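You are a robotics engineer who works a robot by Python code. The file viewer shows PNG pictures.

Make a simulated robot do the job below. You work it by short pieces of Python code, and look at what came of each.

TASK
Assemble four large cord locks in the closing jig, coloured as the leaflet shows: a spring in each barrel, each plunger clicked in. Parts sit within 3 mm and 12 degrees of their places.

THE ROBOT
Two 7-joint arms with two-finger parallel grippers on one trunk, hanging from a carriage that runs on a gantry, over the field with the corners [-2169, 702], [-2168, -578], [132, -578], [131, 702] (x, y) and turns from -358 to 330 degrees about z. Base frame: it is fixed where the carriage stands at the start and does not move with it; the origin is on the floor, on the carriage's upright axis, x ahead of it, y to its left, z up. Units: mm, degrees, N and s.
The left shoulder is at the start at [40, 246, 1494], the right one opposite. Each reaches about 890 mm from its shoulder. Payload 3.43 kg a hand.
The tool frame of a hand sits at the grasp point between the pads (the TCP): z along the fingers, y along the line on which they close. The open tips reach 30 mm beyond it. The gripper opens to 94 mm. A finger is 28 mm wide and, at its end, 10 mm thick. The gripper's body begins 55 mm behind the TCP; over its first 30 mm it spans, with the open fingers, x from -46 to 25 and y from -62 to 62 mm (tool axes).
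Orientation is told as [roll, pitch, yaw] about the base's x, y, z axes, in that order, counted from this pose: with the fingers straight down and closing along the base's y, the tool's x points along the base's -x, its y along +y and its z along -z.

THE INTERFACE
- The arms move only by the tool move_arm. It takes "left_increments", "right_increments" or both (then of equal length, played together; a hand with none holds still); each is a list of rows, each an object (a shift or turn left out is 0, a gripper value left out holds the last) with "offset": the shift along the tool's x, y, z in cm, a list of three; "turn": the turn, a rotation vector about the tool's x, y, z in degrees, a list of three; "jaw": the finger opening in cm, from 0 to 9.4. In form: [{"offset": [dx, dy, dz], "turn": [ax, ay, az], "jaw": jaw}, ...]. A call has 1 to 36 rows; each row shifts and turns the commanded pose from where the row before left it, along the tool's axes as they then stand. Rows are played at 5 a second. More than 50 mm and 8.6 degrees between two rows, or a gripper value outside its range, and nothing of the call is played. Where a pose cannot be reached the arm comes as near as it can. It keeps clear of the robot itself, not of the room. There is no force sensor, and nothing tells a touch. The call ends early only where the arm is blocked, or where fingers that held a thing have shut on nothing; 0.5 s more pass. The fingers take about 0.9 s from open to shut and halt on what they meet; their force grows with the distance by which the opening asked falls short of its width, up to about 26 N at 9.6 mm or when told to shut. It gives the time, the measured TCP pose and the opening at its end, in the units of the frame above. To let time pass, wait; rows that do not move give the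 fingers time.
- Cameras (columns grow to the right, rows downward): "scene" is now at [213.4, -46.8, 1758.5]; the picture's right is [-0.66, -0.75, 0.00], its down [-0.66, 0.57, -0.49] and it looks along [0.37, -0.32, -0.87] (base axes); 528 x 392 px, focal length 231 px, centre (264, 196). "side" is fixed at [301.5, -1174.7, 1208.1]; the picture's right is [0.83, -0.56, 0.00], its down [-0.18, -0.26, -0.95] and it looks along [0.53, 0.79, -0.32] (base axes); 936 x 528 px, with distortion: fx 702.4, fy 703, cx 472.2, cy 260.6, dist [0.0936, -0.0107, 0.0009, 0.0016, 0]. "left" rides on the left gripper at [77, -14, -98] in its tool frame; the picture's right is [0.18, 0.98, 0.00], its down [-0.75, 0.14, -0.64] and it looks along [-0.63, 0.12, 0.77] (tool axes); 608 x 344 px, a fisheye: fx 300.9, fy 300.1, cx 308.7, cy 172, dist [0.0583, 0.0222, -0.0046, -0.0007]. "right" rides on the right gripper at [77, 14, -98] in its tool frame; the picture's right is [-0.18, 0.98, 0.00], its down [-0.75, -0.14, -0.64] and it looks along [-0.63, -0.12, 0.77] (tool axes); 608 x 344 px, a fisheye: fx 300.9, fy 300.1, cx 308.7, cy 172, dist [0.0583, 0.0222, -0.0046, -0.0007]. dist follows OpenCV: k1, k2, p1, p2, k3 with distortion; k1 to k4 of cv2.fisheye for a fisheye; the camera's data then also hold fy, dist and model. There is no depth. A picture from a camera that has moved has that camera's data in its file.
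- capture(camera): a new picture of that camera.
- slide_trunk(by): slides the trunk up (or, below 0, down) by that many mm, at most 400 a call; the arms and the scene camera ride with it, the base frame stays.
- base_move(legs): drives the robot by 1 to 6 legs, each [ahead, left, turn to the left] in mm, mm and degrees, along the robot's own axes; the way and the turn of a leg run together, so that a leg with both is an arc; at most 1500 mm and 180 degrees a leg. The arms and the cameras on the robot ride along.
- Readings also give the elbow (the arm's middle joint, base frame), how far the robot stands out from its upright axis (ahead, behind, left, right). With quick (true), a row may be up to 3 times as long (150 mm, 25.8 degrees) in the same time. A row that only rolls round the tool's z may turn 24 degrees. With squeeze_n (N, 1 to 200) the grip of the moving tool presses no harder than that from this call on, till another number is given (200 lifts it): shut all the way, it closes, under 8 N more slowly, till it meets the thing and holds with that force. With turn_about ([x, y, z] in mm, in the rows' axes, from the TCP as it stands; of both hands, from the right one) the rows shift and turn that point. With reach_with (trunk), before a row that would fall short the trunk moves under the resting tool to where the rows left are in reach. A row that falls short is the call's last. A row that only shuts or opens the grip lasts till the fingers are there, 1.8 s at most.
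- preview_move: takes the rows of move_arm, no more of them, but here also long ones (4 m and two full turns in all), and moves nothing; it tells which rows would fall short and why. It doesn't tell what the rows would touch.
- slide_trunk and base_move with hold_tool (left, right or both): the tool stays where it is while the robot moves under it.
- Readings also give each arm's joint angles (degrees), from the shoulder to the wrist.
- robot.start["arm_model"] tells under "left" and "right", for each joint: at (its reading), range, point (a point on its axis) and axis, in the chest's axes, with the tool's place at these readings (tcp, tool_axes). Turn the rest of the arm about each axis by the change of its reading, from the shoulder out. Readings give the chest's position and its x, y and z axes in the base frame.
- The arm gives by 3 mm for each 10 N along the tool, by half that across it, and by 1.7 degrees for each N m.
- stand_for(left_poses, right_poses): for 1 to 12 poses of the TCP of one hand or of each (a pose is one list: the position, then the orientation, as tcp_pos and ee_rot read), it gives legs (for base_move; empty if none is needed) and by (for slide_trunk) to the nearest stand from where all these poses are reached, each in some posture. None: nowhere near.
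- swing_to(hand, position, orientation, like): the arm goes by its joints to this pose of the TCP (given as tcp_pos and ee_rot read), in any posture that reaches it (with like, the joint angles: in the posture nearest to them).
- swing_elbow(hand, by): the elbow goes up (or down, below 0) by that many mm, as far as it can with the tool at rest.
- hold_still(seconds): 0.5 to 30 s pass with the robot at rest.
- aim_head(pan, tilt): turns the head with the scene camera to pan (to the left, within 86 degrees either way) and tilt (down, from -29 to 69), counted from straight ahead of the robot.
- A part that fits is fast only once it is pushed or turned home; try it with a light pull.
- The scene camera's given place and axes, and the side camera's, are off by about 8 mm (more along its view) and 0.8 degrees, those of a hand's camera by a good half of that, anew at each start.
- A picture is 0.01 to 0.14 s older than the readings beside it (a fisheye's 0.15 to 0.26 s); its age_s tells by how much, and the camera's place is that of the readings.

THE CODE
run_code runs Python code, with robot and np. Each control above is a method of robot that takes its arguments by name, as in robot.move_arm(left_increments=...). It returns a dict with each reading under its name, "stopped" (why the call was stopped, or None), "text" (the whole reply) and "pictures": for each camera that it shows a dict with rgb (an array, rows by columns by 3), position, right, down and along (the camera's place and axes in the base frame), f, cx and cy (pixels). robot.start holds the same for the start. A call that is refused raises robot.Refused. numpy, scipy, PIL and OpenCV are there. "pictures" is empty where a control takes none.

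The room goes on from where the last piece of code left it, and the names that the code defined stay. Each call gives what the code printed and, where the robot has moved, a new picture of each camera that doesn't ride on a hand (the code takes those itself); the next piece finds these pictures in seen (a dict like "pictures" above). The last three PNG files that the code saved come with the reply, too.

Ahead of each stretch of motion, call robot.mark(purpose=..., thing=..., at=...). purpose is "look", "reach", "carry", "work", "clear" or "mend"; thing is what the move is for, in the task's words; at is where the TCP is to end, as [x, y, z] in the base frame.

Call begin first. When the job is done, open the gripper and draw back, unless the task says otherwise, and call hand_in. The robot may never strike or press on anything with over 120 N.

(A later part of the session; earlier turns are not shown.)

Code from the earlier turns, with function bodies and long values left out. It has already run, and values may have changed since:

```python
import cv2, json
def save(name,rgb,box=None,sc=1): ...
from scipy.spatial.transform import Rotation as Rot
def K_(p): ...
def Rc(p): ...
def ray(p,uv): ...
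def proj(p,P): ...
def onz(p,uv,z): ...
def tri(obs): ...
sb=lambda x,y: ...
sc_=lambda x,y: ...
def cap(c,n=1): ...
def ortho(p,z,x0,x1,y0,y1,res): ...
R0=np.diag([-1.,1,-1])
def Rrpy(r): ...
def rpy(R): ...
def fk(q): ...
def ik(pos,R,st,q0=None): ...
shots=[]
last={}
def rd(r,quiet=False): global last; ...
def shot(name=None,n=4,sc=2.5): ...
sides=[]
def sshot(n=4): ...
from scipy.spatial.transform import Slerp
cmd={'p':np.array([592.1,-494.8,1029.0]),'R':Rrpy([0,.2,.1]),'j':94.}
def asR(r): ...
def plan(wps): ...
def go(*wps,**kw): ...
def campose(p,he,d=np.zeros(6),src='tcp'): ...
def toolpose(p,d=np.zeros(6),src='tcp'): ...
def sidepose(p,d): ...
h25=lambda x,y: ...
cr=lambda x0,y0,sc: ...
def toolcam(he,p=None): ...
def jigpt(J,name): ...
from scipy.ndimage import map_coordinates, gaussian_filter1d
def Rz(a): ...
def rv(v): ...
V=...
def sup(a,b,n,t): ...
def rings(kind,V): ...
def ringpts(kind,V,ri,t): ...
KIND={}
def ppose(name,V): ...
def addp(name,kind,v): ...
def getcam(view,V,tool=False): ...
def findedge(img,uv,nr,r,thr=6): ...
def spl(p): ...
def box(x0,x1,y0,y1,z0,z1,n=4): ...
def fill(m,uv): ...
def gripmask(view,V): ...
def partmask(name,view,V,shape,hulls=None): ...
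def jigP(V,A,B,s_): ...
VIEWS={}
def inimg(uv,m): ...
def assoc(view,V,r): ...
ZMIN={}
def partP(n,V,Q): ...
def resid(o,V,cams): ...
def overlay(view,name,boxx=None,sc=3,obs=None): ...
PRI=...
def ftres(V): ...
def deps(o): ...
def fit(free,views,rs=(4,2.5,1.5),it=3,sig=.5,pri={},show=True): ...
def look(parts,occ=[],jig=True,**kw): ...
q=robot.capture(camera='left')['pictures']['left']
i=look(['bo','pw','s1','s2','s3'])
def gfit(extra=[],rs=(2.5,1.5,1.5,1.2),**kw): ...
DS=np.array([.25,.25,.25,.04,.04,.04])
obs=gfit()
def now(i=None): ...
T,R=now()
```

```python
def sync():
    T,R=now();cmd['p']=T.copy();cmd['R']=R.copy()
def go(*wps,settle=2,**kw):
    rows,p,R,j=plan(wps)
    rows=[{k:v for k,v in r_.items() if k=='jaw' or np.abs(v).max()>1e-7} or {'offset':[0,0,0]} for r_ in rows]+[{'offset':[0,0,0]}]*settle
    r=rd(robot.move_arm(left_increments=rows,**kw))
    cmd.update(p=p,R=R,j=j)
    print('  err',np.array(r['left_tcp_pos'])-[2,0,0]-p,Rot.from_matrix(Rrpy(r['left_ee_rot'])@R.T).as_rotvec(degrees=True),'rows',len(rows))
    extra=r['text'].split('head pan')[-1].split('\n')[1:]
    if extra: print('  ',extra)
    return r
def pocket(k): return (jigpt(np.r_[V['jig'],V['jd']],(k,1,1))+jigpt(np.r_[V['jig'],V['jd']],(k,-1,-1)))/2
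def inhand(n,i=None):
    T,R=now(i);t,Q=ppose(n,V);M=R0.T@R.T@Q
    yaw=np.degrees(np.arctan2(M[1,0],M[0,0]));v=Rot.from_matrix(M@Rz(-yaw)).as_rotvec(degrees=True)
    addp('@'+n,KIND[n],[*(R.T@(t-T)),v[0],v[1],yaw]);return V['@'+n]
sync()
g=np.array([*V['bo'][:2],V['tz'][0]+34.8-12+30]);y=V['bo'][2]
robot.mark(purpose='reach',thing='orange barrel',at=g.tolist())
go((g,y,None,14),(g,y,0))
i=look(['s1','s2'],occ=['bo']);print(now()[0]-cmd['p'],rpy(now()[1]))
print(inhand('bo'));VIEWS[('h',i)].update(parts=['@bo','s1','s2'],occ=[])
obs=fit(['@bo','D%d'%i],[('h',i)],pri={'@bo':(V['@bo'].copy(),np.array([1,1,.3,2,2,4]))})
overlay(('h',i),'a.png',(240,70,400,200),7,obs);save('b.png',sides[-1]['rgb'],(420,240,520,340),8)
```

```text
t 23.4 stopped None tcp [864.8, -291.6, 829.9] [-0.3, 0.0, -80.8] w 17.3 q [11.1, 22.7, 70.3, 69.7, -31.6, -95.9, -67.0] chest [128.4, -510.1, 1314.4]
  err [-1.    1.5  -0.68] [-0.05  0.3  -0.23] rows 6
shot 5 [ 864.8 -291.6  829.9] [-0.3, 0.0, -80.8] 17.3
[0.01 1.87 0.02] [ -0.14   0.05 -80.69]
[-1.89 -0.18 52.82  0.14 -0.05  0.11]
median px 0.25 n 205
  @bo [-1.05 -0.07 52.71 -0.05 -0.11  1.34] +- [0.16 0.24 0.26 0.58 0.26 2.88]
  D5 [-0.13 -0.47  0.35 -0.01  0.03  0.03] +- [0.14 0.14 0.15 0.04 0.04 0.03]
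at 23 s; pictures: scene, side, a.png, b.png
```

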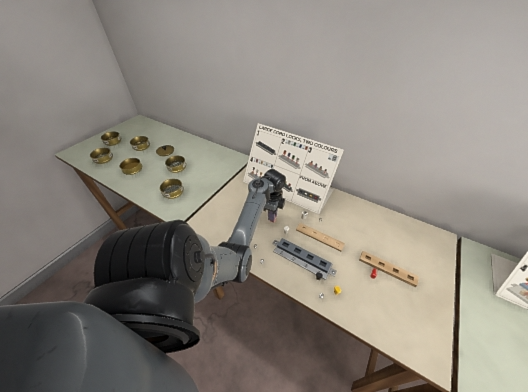

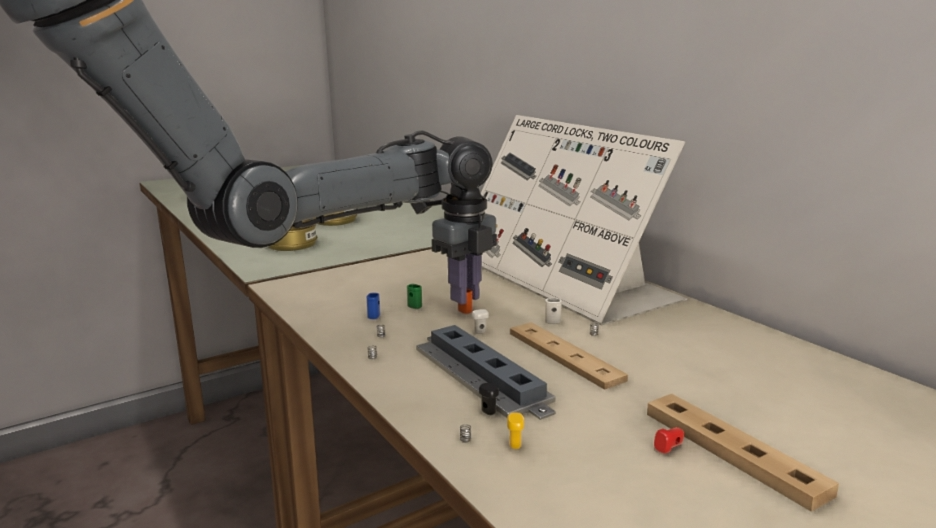

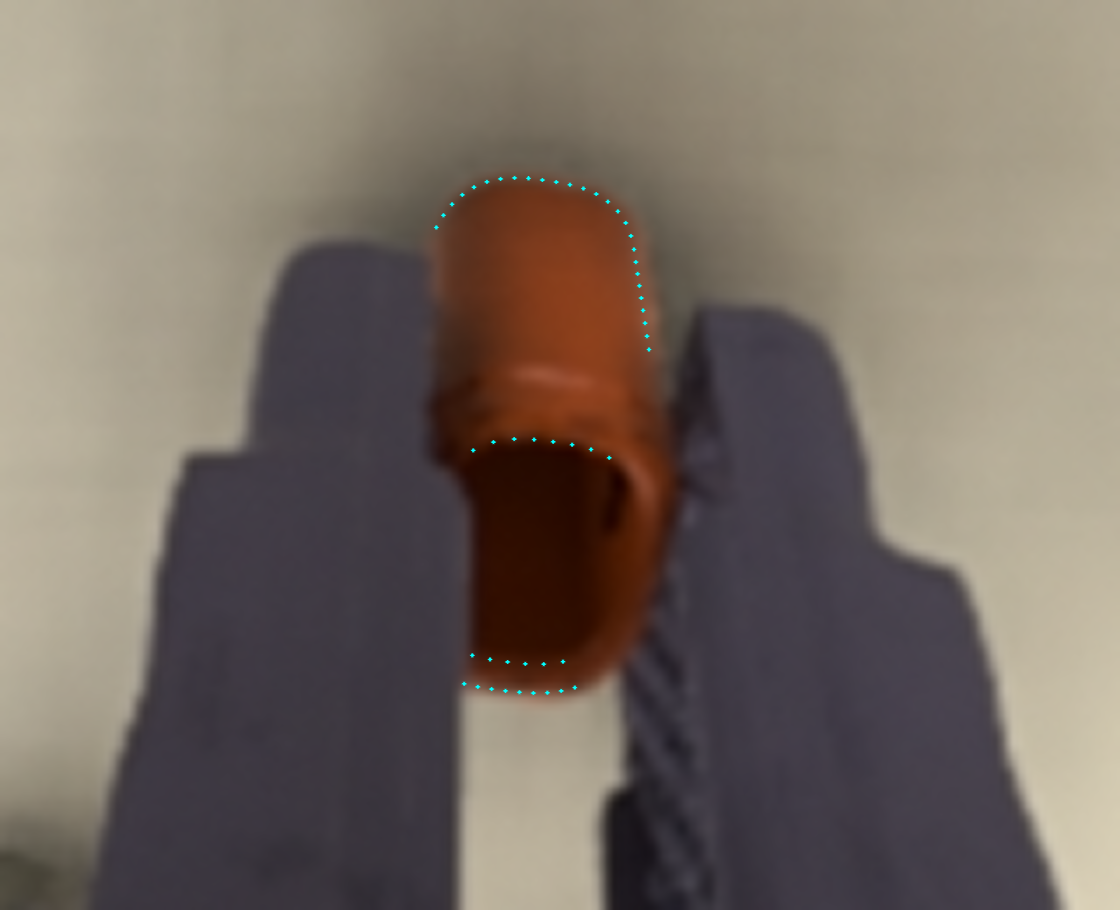

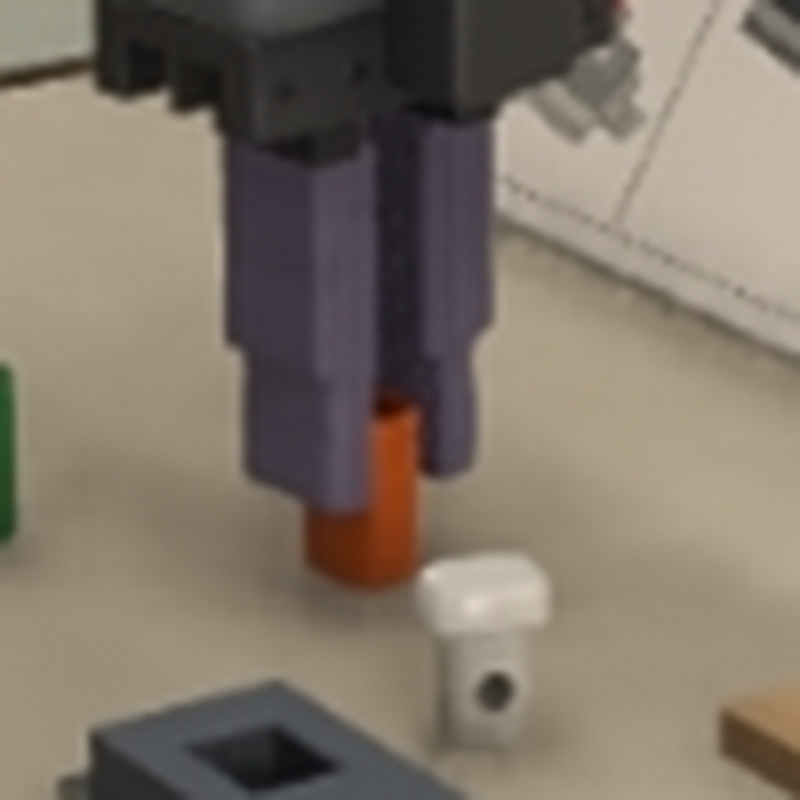

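```python
def tcp_for(n,P,R): return np.array(P)-asR(R)@V['@'+n][:3]
Z=np.array([0,0,1.])
sync()
yj=-90+V['jig'][3]
h=tcp_for('bo',pocket(1)+4*Z,yj)
robot.mark(purpose='carry',thing='orange barrel',at=(h-23*Z).tolist())
a=cmd['p'].copy()
go((a+25*Z,cmd['R'],None,25),(a+(h-a)*[.12,.12,0]+45*Z,-82),(h+(a-h)*[.1,.1,0]+19*Z,yj),(h+10*Z,yj),(h,yj))
i=look(['@bo','pw','pk','py','s1','s2','s3','bw','s4']);print(now()[0]-cmd['p'],rpy(now()[1]))
PRI['@bo']=(np.array([-1.5,0,52.8,0,0,0]),np.array([1,.15,.5,.5,.5,1]))
fit(['D%d'%i],[('h',i)],rs=(4,2))
obs=gfit()
overlay(('h',i),'a.png',(0,0,608,260),2.5,obs);overlay(('h',i),'b.png',(240,50,400,200),7,obs);
def where(n,i=None):
    T,R=now(i);t,Q=ppose('@'+n,V);M=R@Q;return T+R@t,np.degrees(M[:2,2]),np.degrees(np.arctan2(M[1,0],M[0,0]))
print(where('bo'),pocket(1))
```

```text
t 25.6 stopped None tcp [770.8, -405.9, 859.5] [0.1, -0.2, -90.1] w 17.4 q [12.4, 1.3, 67.1, 98.2, -37.3, -107.8, -66.9] chest [128.3, -510.2, 1314.4]
  err [-2.17 -1.43 -0.2 ] [-0.2  -0.1   0.23] rows 10
shot 6 [ 770.8 -405.9  859.5] [0.1, -0.2, -90.1] 17.4
[-0.83 -1.24 -0.46] [  0.11  -0.15 -90.18]
median px 0.448 n 388
  D6 [ 0.93  0.97 -0.35  0.   -0.02 -0.02] +- [0.06 0.06 0.1  0.04 0.03 0.02]
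median px 0.168 n 2489
  jig [ 769.73 -485.12  801.69   -0.27] +- [0.37 0.5  0.54 0.11]
  jd [ 52.13   9.98  12.84  19.86 105.02  19.16  40.86  28.7  108.98] +- [0.11 0.06 0.07 0.05 0.21 0.16 0.1  0.13 0.24]
  he [ 2.11 -3.53  0.19  0.16  0.25  0.43] +- [0.35 0.25 0.5  0.05 0.05 0.11]
  sd [-4.26  1.69  3.07  0.13  0.2   0.18] +- [2.   1.93 1.35 0.05 0.06 0.11]
  tz [776.12] +- [0.55]
  bar [11.84  8.82 35.    2.87  0.33  9.32  7.01] +- [0.08 0.08 0.15 0.07 0.07 0.08 0.09]
  plu [ 8.38  6.19 33.19  2.95 11.8   8.86  8.72] +- [0.14 0.1  0.19 0.12 0.15 0.08 0.45]
  spr [ 6.21 16.06] +- [0.06 0.18]
  eb [-0.26 -0.13] +- [0.04 0.04]
  D0 [-0.7  -3.86  0.83  0.   -0.02 -0.09] +- [0.72 0.82 0.39 0.05 0.05 0.06]
  D1 [-3.55 -1.69  1.33  0.16 -0.01  0.47] +- [0.44 0.43 0.29 0.08 0.09 0.04]
  D2 [-0.32 -0.19 -0.04  0.01  0.01 -0.  ] +- [0.16 0.16 0.18 0.04 0.04 0.03]
  D4 [ 0.17  0.17  0.   -0.01 -0.   -0.01] +- [0.17 0.17 0.17 0.04 0.04 0.03]
  D5 [-0.07 -0.23  0.14 -0.01  0.01  0.02] +- [0.19 0.19 0.19 0.04 0.04 0.04]
  D6 [ 0.23  0.27 -0.32  0.01  0.   -0.  ] +- [0.22 0.21 0.19 0.04 0.04 0.03]
  @bo [-0.94  0.04 52.56  0.16 -0.37 -0.4 ] +- [0.31 0.13 0.42 0.31 0.24 0.89]
  bb [ 732.91 -230.6  -130.5 ] +- [0.37 0.47 1.72]
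  bg [ 806.38 -230.98  -67.63] +- [0.33 0.41 2.22]
  bo [ 863.81 -293.58  -81.32] +- [0.25 0.34 0.68]
  bw [ 952.02 -406.03  -31.78] +- [0.44 0.47 1.13]
  pk [ 718.59 -568.82  -77.84] +- [0.53 0.64 1.4 ]
  pw [ 837.86 -374.51  -11.49] +- [0.27 0.38 1.05]
  py [ 703.88 -640.59 -127.69] +- [0.65 0.76 1.74]
  s1 [ 710.07 -302.26    2.75] +- [ 0.34  0.42 14.1 ]
  s2 [ 667.77 -360.59   -5.4 ] +- [ 0.37  0.47 15.16]
  s3 [ 664.3  -602.03   12.62] +- [ 0.62  0.74 14.44]
  s4 [ 972.46 -475.8     2.3 ] +- [ 0.64  0.65 19.53]
(array([ 770.5 , -406.51,  806.36]), array([-0.26,  0.51]), np.float64(-90.58815557221158)) [ 770.1  -406.93  801.69]
at 26 s; pictures: scene, side, a.png, b.png
```

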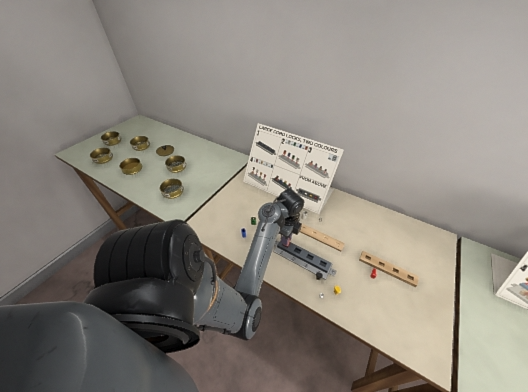

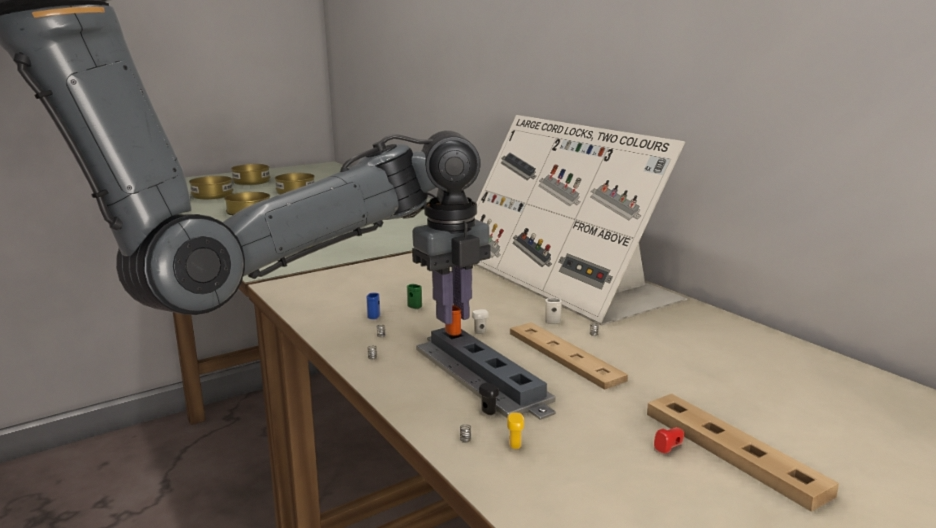

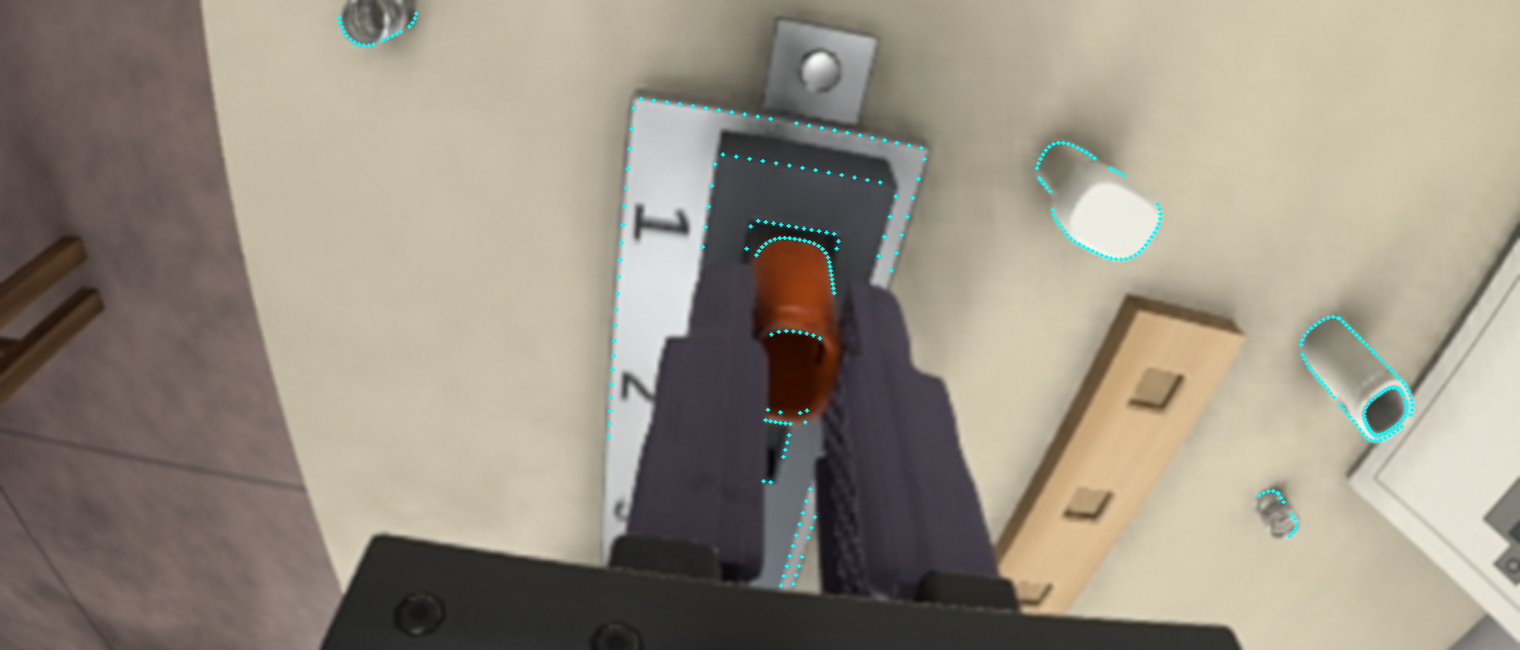

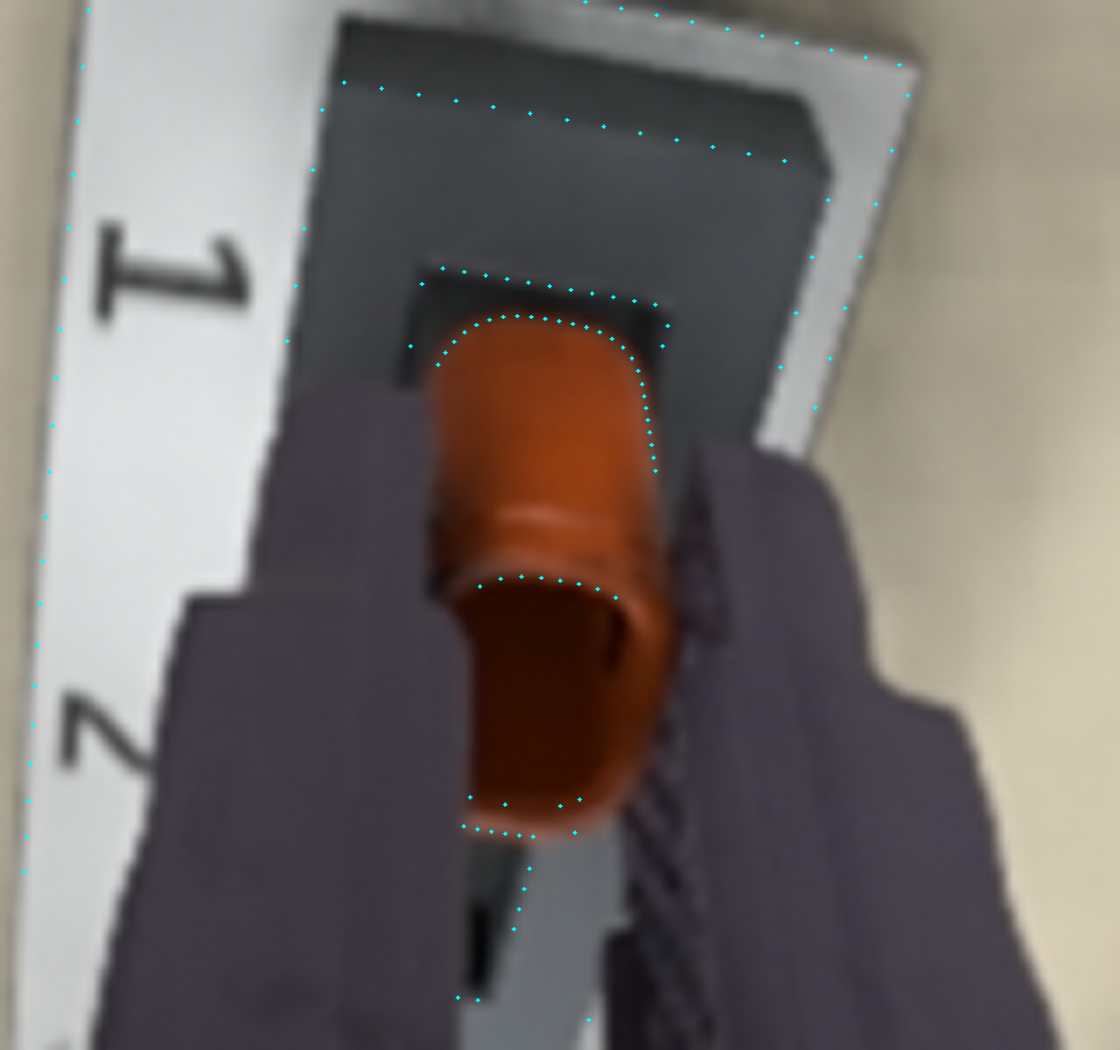

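```python
# pocket depth from the floor edge seen in picture 2 (far wall, -y side)
c=getcam(('h',2),V);d=ray(c,cr(40,0,4)(512,507));yw=pocket(1)[1]-V['jd'][2]
P=c['position']+d*(yw-c['position'][1])/d[1];dep=V['jig'][2]-P[2];print('depth',dep)
assert 17<dep<22
sync()
h=tcp_for('bo',pocket(1),yj)
robot.mark(purpose='carry',thing='orange barrel',at=(h-19.3*Z).tolist())
go((h-3*Z,yj,None,4),(h-19.3*Z,yj,None,6))
i=look(['@bo','pw','bw','s4']);print(now()[0]-cmd['p'],rpy(now()[1]))
obs=fit(['D%d'%i,'@bo'],[('h',i)],rs=(4,2),pri={'@bo':(V['@bo'].copy(),np.array([1,.2,2,1,1,1]))})
print(where('bo'),pocket(1))
overlay(('h',i),'b.png',(240,50,400,200),6,obs);save('c.png',sides[-1]['rgb'],(410,270,510,370),8)
```

```text
depth 12.86097757225582
Traceback (most recent call last):
  File "code19", line 5, in <module>
    assert 17<dep<22
           ^^^^^^^^^
AssertionError
at 26 s; pictures: none, as the robot has not moved
```

```python
def draw(view,lines,boxx,sc,tool=False):
    p=shots[view[1]] if view[0]=='h' else sides[view[1]];x0,y0,x1,y1=boxx
    im=np.clip(cv2.resize(np.asarray(p['rgb'],np.float32)[y0:y1,x0:x1],None,fx=sc,fy=sc,interpolation=cv2.INTER_CUBIC),0,255).astype(np.uint8)
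    for P,col in lines:
        for u in proj(getcam(view,V,tool),P).reshape(-1,2): cv2.circle(im,tuple(int(round(a*16)) for a in((u-[x0,y0]+.5)*sc-.5)),24,col,-1,cv2.LINE_AA,4)
    return im
ds=np.arange(4,24,.25)
for vi,k,wall in((2,1,'y'),(2,2,'y'),(4,1,'y'),(1,1,'x'),(1,2,'x'),(1,2,'y'),(1,3,'x')):
    c=getcam(('h',vi),V);pr=[]
    for d in ds:
        t=np.linspace(-4,1,6)
        P=pocket(k)+(np.c_[t,0*t-V['jd'][2],0*t-d] if wall=='y' else np.c_[0*t+V['jd'][1],t+2,0*t-d])
        u=proj(c,P);pr.append(map_coordinates(shots[vi]['rgb'].mean(2),[u[:,1],u[:,0]],order=3).mean())
    print(vi,k,wall,ds[np.argmax(np.gradient(pr))])
save('a.png',shots[3]['rgb'],(500,130,608,230),9)
```

```text
2 1 y 14.0
2 2 y 14.0
4 1 y 22.5
1 1 x 14.75
1 2 x 14.75
1 2 y 16.25
1 3 x 14.25
at 26 s; pictures: a.png
```

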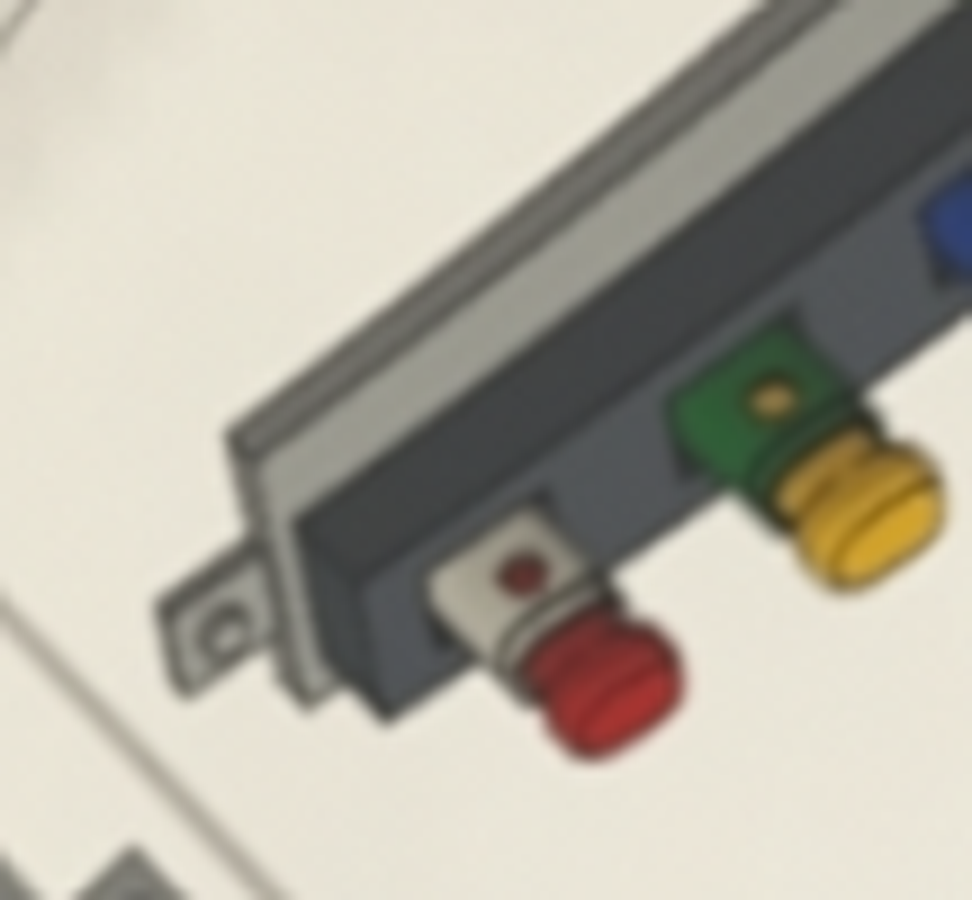

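```python
sync()
h=tcp_for('bo',pocket(1),yj)
robot.mark(purpose='carry',thing='orange barrel',at=(h-15*Z).tolist())
go((h-3*Z,yj,None,4),(h-15*Z,yj,None,6))
i=look(['@bo','pw','bw','s4']);print(now()[0]-cmd['p'],rpy(now()[1]))
obs=fit(['D%d'%i,'@bo'],[('h',i)],rs=(4,2),pri={'@bo':(V['@bo'].copy(),np.array([1,.2,2,1,1,1]))})
print(where('bo'),pocket(1))
overlay(('h',i),'b.png',(240,50,400,200),5,obs);save('c.png',sides[-1]['rgb'],(410,280,510,360),7)
```

```text
t 26.8 stopped None tcp [772.0, -406.5, 841.9] [-0.1, -0.2, -90.6] w 17.4 q [10.8, 1.8, 66.1, 95.8, -37.4, -104.9, -66.0] chest [128.4, -510.1, 1314.5]
  err [-0.07 -0.51  2.65] [-0.2   0.1  -0.27] rows 6
shot 7 [ 772.  -406.5  841.9] [-0.1, -0.2, -90.6] 17.4
[0.92 0.72 2.8 ] [ -0.05  -0.2  -90.61]
median px 0.297 n 334
  D7 [-0.51 -0.46 -0.28 -0.03 -0.04  0.  ] +- [0.06 0.06 0.1  0.04 0.03 0.02]
  @bo [-1.09  0.12 55.02  0.08  1.39 -0.78] +- [0.56 0.17 0.6  0.4  0.48 0.94]
(array([ 770.57, -407.04,  786.76]), array([-0.08, -1.16]), np.float64(-91.38404816400724)) [ 770.1  -406.93  801.69]
at 27 s; pictures: scene, side, b.png, c.png
```

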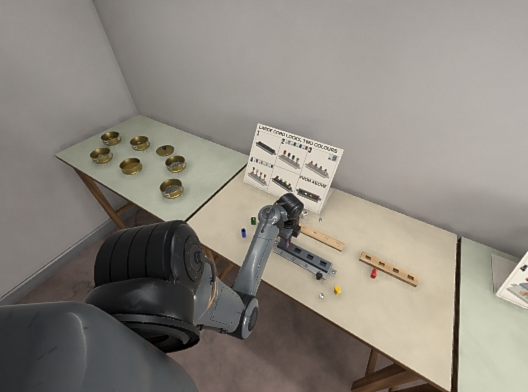

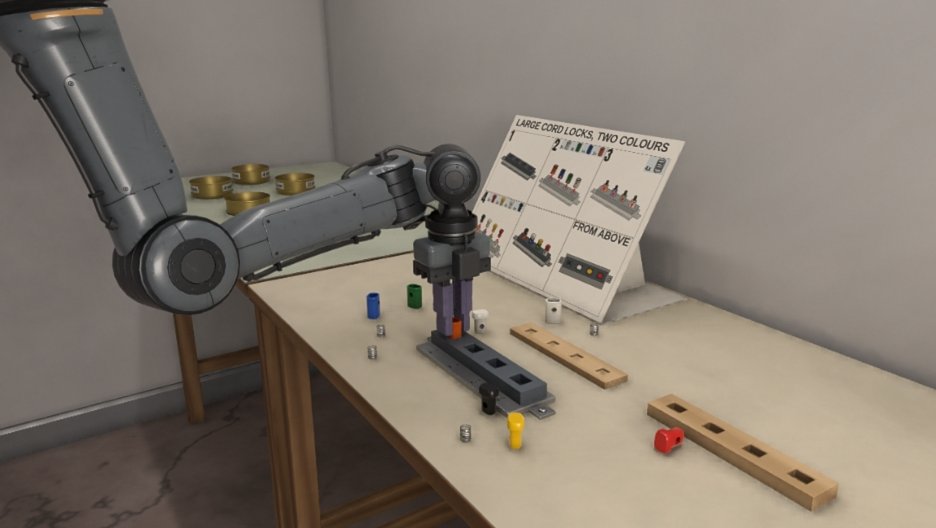

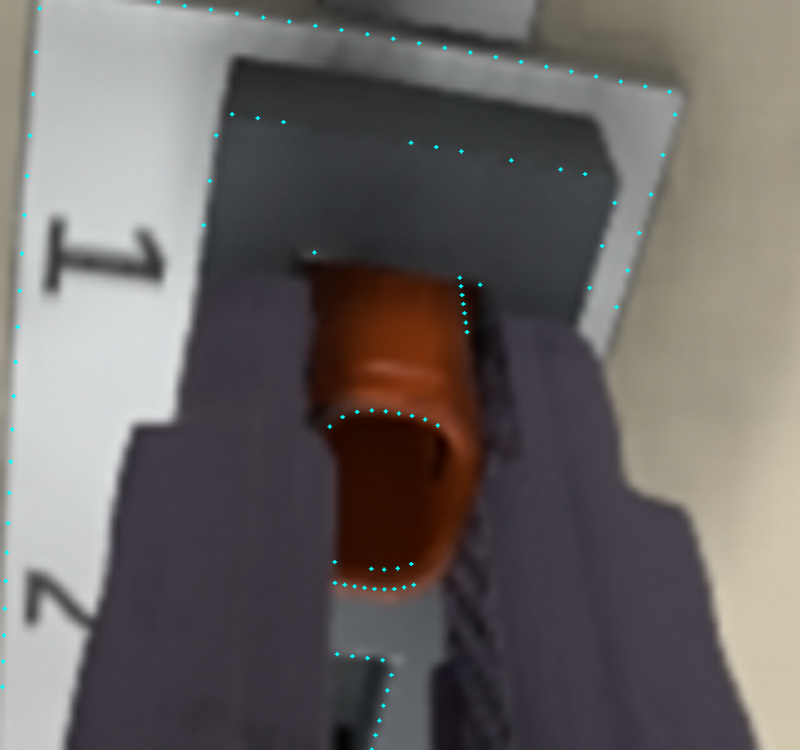

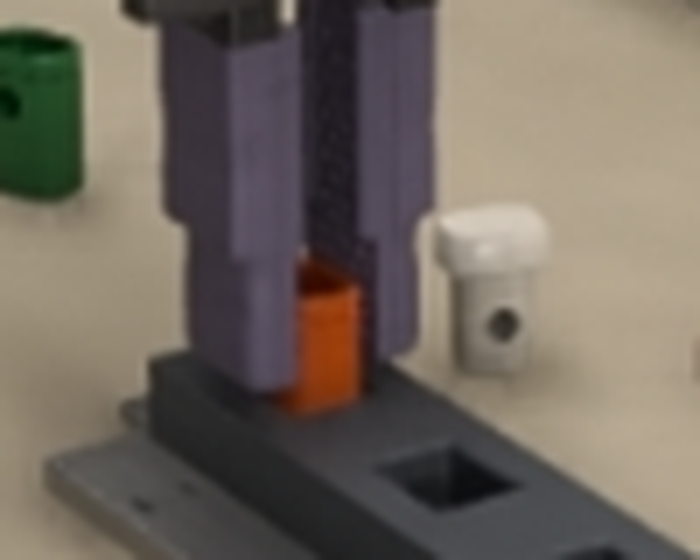

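```python
V['@bo']=np.array([-0.94,0.04,52.56,0.16,-0.37,-0.4]);VIEWS[('h',7)].update(parts=['pw','bw','s4'],occ=['@bo'])
robot.mark(purpose='work',thing='orange barrel',at=(cmd['p']-3*Z).tolist())
go((cmd['p']-3*Z,cmd['R'],None,1.5))
i=look(['pw','bw','s4'],occ=['@bo']);print(toolpose(shots[7],src='cam')[0],now()[0],rpy(now()[1]))
save('a.png',np.hstack([shots[k]['rgb'][80:190,270:360] for k in(6,7,8)]),None,5)
```

```text
t 27.7 stopped None tcp [772.1, -406.5, 841.8] [-0.2, -0.2, -90.5] w 17.4 q [10.9, 1.9, 66.1, 95.7, -37.3, -105.0, -66.0] chest [128.5, -510.1, 1314.5]
  err [ 0.03 -0.51  5.55] [-0.2   0.2  -0.17] rows 4
shot 8 [ 772.1 -406.5  841.8] [-0.2, -0.2, -90.5] 17.4
[ 770.99 -405.28  842.05] [ 771.15 -405.3   842.06] [ -0.15  -0.22 -90.59]
at 28 s; pictures: scene, side, a.png
```

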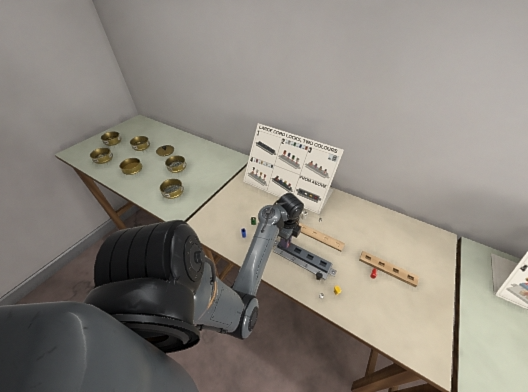

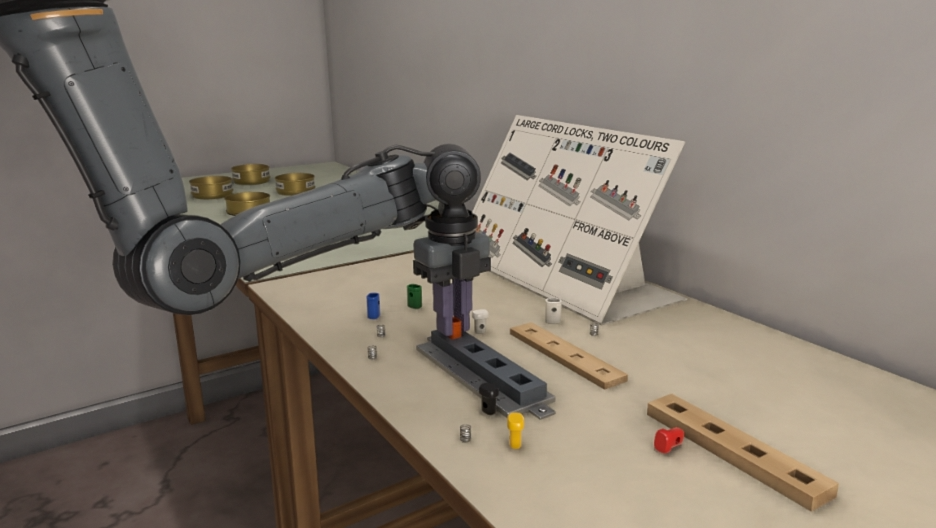

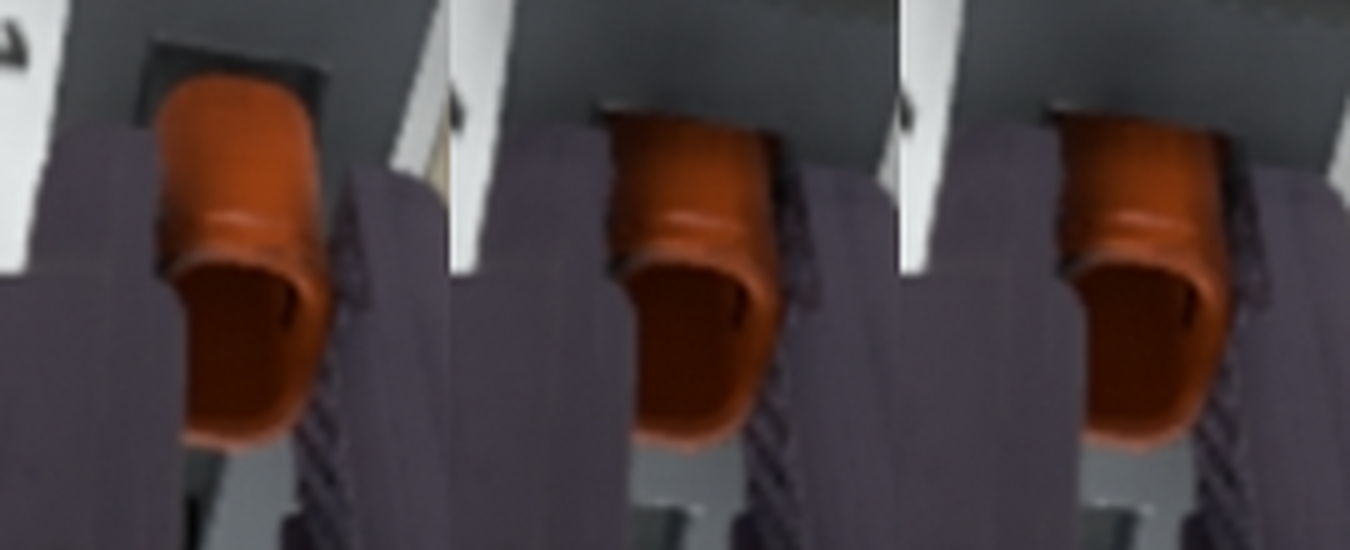

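```python
del VIEWS[('h',8)]
ZF=789.3
def placed(n,new,z=None):
    P,tilt,yaw=where(n);addp(new,KIND[n],[P[0],P[1],P[2] if z is None else z,0,0,yaw]);PRI[new]=(V[new].copy(),np.array([1,1,.5,.3,.3,3]));ZMIN[new]=V['jig'][2]+4
V['D8']=V['D7'].copy();placed('bo','Bo',ZF)
def arc(a,b,Ra,Rb,ztop,rise,fall,st=40):
    # rounded lift - traverse - descent from a to b
    a=np.array(a,float);b=np.array(b,float);S=Slerp([0,1],Rot.from_matrix([asR(Ra),asR(Rb)]));L=np.linalg.norm((b-a)[:2]);f=min(.3,14/L)
    ang=np.degrees(Rot.from_matrix(asR(Ra).T@asR(Rb)).magnitude());fr=min(.3,8/max(ang,1))
    p1=a+(b-a)*f;p1[2]=ztop;p2=b+(a-b)*f;p2[2]=ztop
    return [(a+rise*Z,Ra,None,20),(p1,S(fr).as_matrix()),(p2,S(1-fr).as_matrix(),None,st),(b+fall*Z,Rb),(b,Rb,None,14)]
def grasp_pose(n,depth):
    H={'bar':V['bar'][2],'plu':V['plu'][2],'spr':V['spr'][1]}[KIND[n]]
    return np.array([*V[n][:2],V['tz'][0]+H-depth+30])
a=cmd['p']+4*Z
robot.mark(purpose='clear',thing='orange barrel',at=(a+22*Z).tolist())
go((a,cmd['R']),(a,cmd['R'],38),settle=0)
g=grasp_pose('bb',12);y=V['bb'][2]
robot.mark(purpose='reach',thing='blue barrel',at=g.tolist())
go(*arc(a,g,cmd['R'],y,872,22,26))
i=look(['bb','bg','s1','pw','Bo']);print(now()[0]-cmd['p'],rpy(now()[1]))
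obs=fit(['D%d'%i,'bb','bg'],[('h',i)],rs=(4,2,1.5))
overlay(('h',i),'a.png',(0,0,608,260),2.5,obs);
```

```text
t 28.6 stopped None tcp [772.2, -404.4, 840.3] [-0.2, -0.2, -90.5] w 38.4 q [10.8, 1.9, 66.1, 95.5, -37.3, -104.9, -65.9] chest [128.4, -510.1, 1314.3]
  err [0.13 1.59 0.05] [-0.2   0.2  -0.17] rows 2
t 31.2 stopped None tcp [735.4, -229.2, 829.8] [-0.2, -0.1, -130.6] w 38.4 q [10.8, 7.5, 94.4, 92.1, -52.6, -104.5, -119.5] chest [128.5, -510.1, 1314.4]
  err [0.49 1.4  0.68] [ 0.05  0.22 -0.1 ] rows 12
shot 9 [ 735.4 -229.2  829.8] [-0.2, -0.1, -130.6] 38.4
[ 1.36  1.29 -0.6 ] [  -0.22    0.02 -130.62]
median px 0.385 n 384
  D9 [-0.1  -0.85  0.28 -0.08 -0.05 -0.06] +- [0.12 0.16 0.12 0.03 0.04 0.04]
  bb [ 731.96 -231.77 -132.  ] +- [0.13 0.15 0.62]
  bg [ 805.71 -232.2   -65.88] +- [0.12 0.15 0.64]
at 31 s; pictures: scene, side, a.png
```

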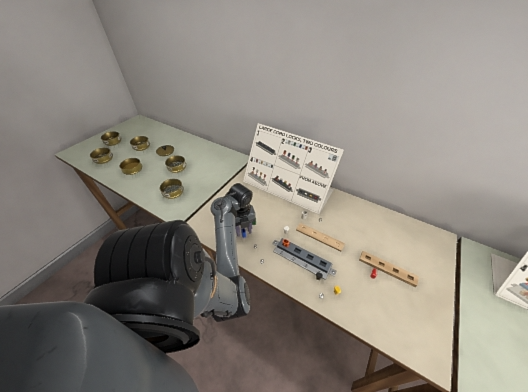

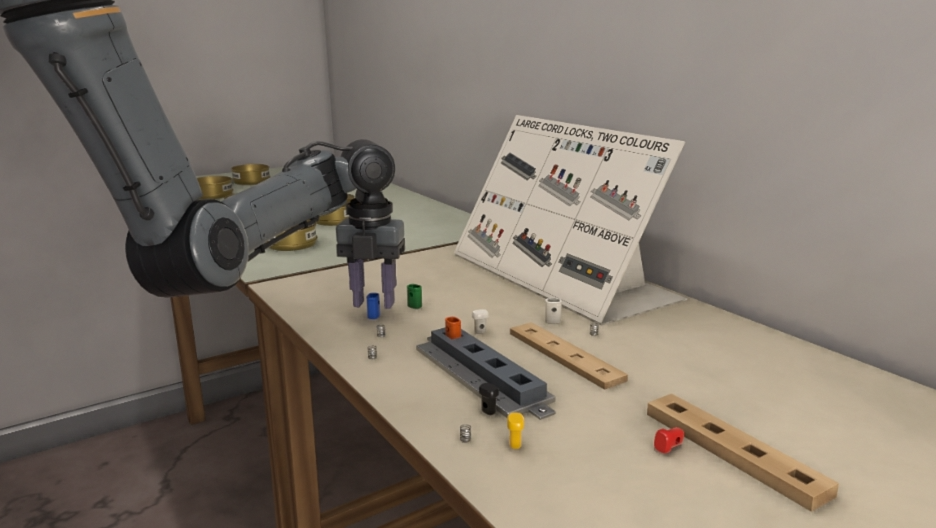

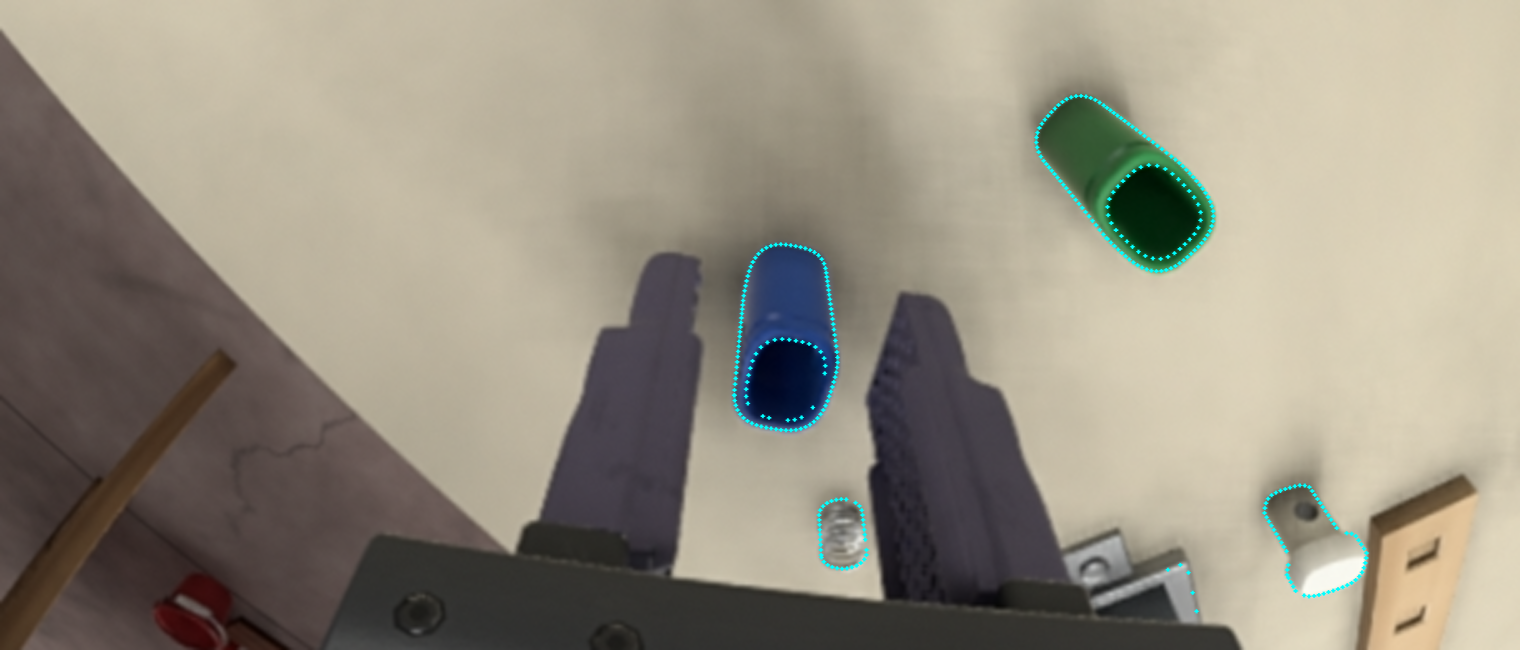

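```python
VIEWS[('s',len(sides)-1)]=dict(parts=['Bo'],occ=['pk','pw'],jig=False)
obs=gfit(show=['jig','jd','he','tz','bar','eb','D2','D4','D5','D6','D7','D9','bb','Bo'])
def grip(n,depth,others,fix=True,**kw):
    sync();g=grasp_pose(n,depth);y=V[n][2] if KIND[n]!='spr' else rpy(cmd['R'])[2]
    if not fix: g=cmd['p'];y=cmd['R']
    go(*([(g,y)] if fix else []),(g,y,0),**kw)
    i=look(others,occ=[n]);V['D%d'%i]=V['D%d'%(i-1)].copy();PRI['D%d'%i]=(np.zeros(6),DS)
    v=inhand(n).copy();print('before closing',v);v[[1,3,5]]=0;V['@'+n]=v.copy();PRI['@'+n]=(v.copy(),np.array([.6,.2,.3,.5,.7,1]))
    VIEWS[('h',i)].update(parts=['@'+n],occ=[],jig=False)
    obs=fit(['@'+n],[('h',i)],rs=(3,1.5));overlay(('h',i),'a.png',(260,70,380,190),4,obs)
    return i
def hover(n,others,occ=[],box=(240,50,400,200)):
    i=look(['@'+n]+others,occ=occ);print('off',now()[0]-cmd['p'],rpy(now()[1]))
    V['D%d'%i]=np.zeros(6);PRI['D%d'%i]=(np.zeros(6),DS)
    obs=fit(['D%d'%i,'@'+n],[('h',i)],rs=(4,2,1.5));overlay(('h',i),'b.png',box,5,obs);print(where(n));return i
grip('bb',12,[])
assert 16<last['left_gripper_width']<19
sync();yj=-90+V['jig'][3]
h=tcp_for('bb',pocket(2)+4*Z,yj)
robot.mark(purpose='carry',thing='blue barrel',at=(h-16.5*Z).tolist())
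go(*arc(cmd['p'],h,cmd['R'],yj,888,35,18))
hover('bb',['Bo','pw','pk','py','s2','s3','bw','s4']);print(pocket(2))
```

```text
median px 0.189 n 3172
  jig [ 769.84 -484.77  802.22   -0.26] +- [0.29 0.38 0.38 0.08]
  jd [ 52.19  10.    12.91  19.92 105.09  19.13  40.87  28.8  109.16] +- [0.09 0.06 0.07 0.05 0.17 0.15 0.09 0.12 0.19]
  he [ 2.62 -3.83 -0.44  0.04  0.2   0.42] +- [0.25 0.18 0.37 0.03 0.04 0.08]
  tz [776.69] +- [0.38]
  bar [11.7   8.57 35.36  2.99  0.57  9.4   6.76] +- [0.06 0.05 0.12 0.05 0.05 0.06 0.05]
  eb [-0.28 -0.17] +- [0.03 0.04]
  D2 [-0.22 -0.07  0.01  0.01  0.    0.  ] +- [0.15 0.14 0.17 0.03 0.04 0.03]
  D4 [ 0.22  0.2   0.    0.   -0.01 -0.  ] +- [0.15 0.16 0.16 0.04 0.04 0.03]
  D5 [ 0.01 -0.18  0.1   0.    0.01  0.02] +- [0.18 0.18 0.18 0.04 0.04 0.04]
  D6 [ 0.33  0.57 -0.12  0.02  0.01  0.01] +- [0.16 0.15 0.15 0.04 0.03 0.03]
  D7 [-0.32 -0.15 -0.18 -0.    0.01  0.01] +- [0.16 0.16 0.15 0.04 0.03 0.03]
  D9 [ 0.03 -0.31  0.09 -0.03 -0.01 -0.04] +- [0.2  0.2  0.16 0.04 0.04 0.03]
  Bo [ 770.13 -407.37  788.93    0.03    0.01  -91.57] +- [0.52 0.8  0.42 0.3  0.3  2.19]
  bb [ 732.45 -230.62 -132.32] +- [0.23 0.29 0.55]
t 32.4 stopped None tcp [732.8, -230.5, 830.0] [0.2, -0.2, -132.2] w 17.1 q [11.6, 7.3, 95.5, 92.7, -53.4, -104.9, -121.3] chest [128.4, -510.1, 1314.4]
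  err [-1.65  0.12 -0.04] [-0.28 -0.01  0.12] rows 4
shot 10 [ 732.8 -230.5  830. ] [0.2, -0.2, -132.2] 17.1
before closing [-0.23  1.33 52.63 -0.34  0.27 -0.1 ]
median px 0.163 n 59
  @bb [ 0.26 -0.08 52.63  0.   -0.27  0.38] +- [0.15 0.11 0.25 0.33 0.23 0.91]
t 35.3 stopped None tcp [771.4, -460.4, 859.1] [0.1, 0.2, -90.2] w 17.1 q [12.7, 0.5, 59.5, 97.2, -38.3, -107.7, -58.2] chest [128.4, -510.1, 1314.5]
  err [-0.63 -1.47  0.25] [ 0.2  -0.1   0.06] rows 14
shot 11 [ 771.4 -460.4  859.1] [0.1, 0.2, -90.2] 17.1
off [-0.1  -0.31  0.25] [  0.11   0.32 -90.34]
median px 0.35 n 413
  D11 [-0.35 -1.33  0.04 -0.05  0.01  0.05] +- [0.05 0.07 0.1  0.03 0.03 0.02]
  @bb [ 0.39  0.15 52.47  0.23 -0.23 -0.35] +- [0.16 0.12 0.26 0.34 0.24 0.93]
(array([ 769.83, -459.93,  806.67]), array([-0.34, -0.04]), np.float64(-90.63788533017077))
[ 769.96 -458.67  802.22]
at 35 s; pictures: scene, side, a.png, b.png
```

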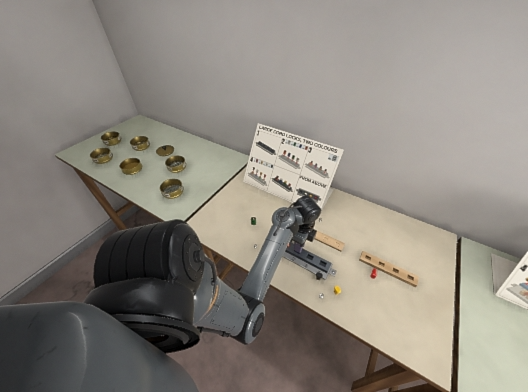

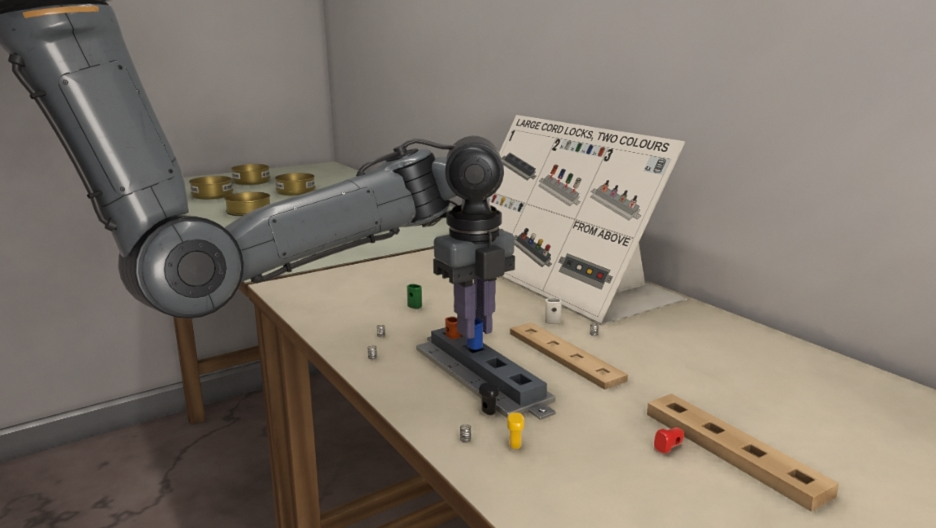

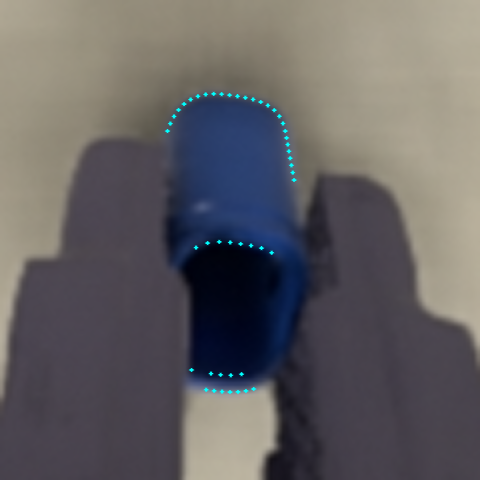

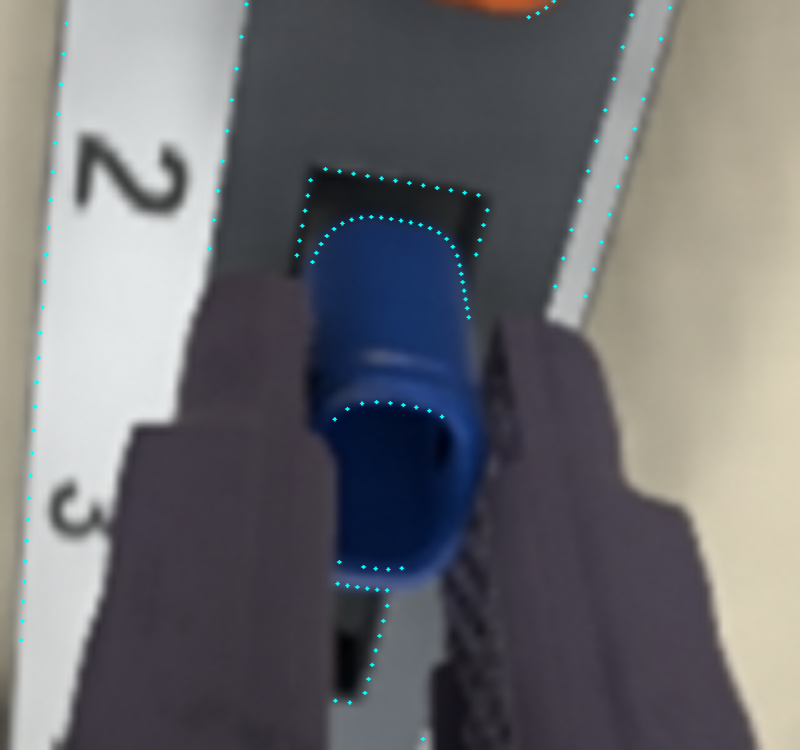

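```python
DS[:]=[.5,.5,.4,.07,.07,.07]
def seat_barrel(n,k,others):
    sync();h=tcp_for(n,pocket(k),yj)
    go((h+2.5*Z,yj),(h-3*Z,yj,None,3),settle=1)
    i=look(others,occ=['@'+n]);fit(['D%d'%i],[('h',i)],rs=(4,2,1.5),show=False);print(where(n),pocket(k));del VIEWS[('h',i)]
    if where(n)[0][2]>pocket(k)[2]-1.7:
        save('b.png',shots[i]['rgb'],(240,50,400,200),5);return False
    go((h-14.5*Z,yj,None,6))
    i=look(others,occ=['@'+n]);obs=fit(['D%d'%i],[('h',i)],rs=(4,2,1.5));print(where(n),pocket(k));overlay(('h',i),'c.png',(240,50,400,200),4,obs)
    return where(n)[0][2]<pocket(k)[2]-11.5
ok=seat_barrel('bb',2,['Bo','pw','pk','py','s3','bw','s4']);print(ok)
```

```text
t 36.3 stopped None tcp [771.1, -459.1, 850.8] [0.0, 0.2, -90.3] w 17.1 q [12.0, 0.8, 59.2, 96.1, -38.3, -106.4, -57.8] chest [128.4, -510.0, 1314.5]
  err [-0.71 -0.04 -0.89] [ 0.2  -0.   -0.04] rows 4
shot 12 [ 771.1 -459.1  850.8] [0.0, 0.2, -90.3] 17.1
(array([ 770.46, -459.23,  800.23]), array([-0.46, -0.14]), np.float64(-90.4796541642574)) [ 769.96 -458.67  802.22]
t 37.2 stopped None tcp [771.5, -458.8, 842.7] [-0.4, 0.0, -90.3] w 17.1 q [11.5, 1.2, 59.1, 94.6, -38.2, -105.0, -57.6] chest [128.4, -510.0, 1314.6]
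  err [-0.31  0.26  2.51] [ 0.    0.4  -0.04] rows 4
shot 13 [ 771.5 -458.8  842.7] [-0.4, 0.0, -90.3] 17.1
median px 0.374 n 352
  D13 [ 0.73 -1.07 -0.67  0.18 -0.23  0.15] +- [0.04 0.05 0.12 0.05 0.04 0.02]
(array([ 770.24, -459.09,  789.79]), array([-0.13,  0.05]), np.float64(-90.48801243985905)) [ 769.96 -458.67  802.22]
True
at 37 s; pictures: scene, side, c.png
```

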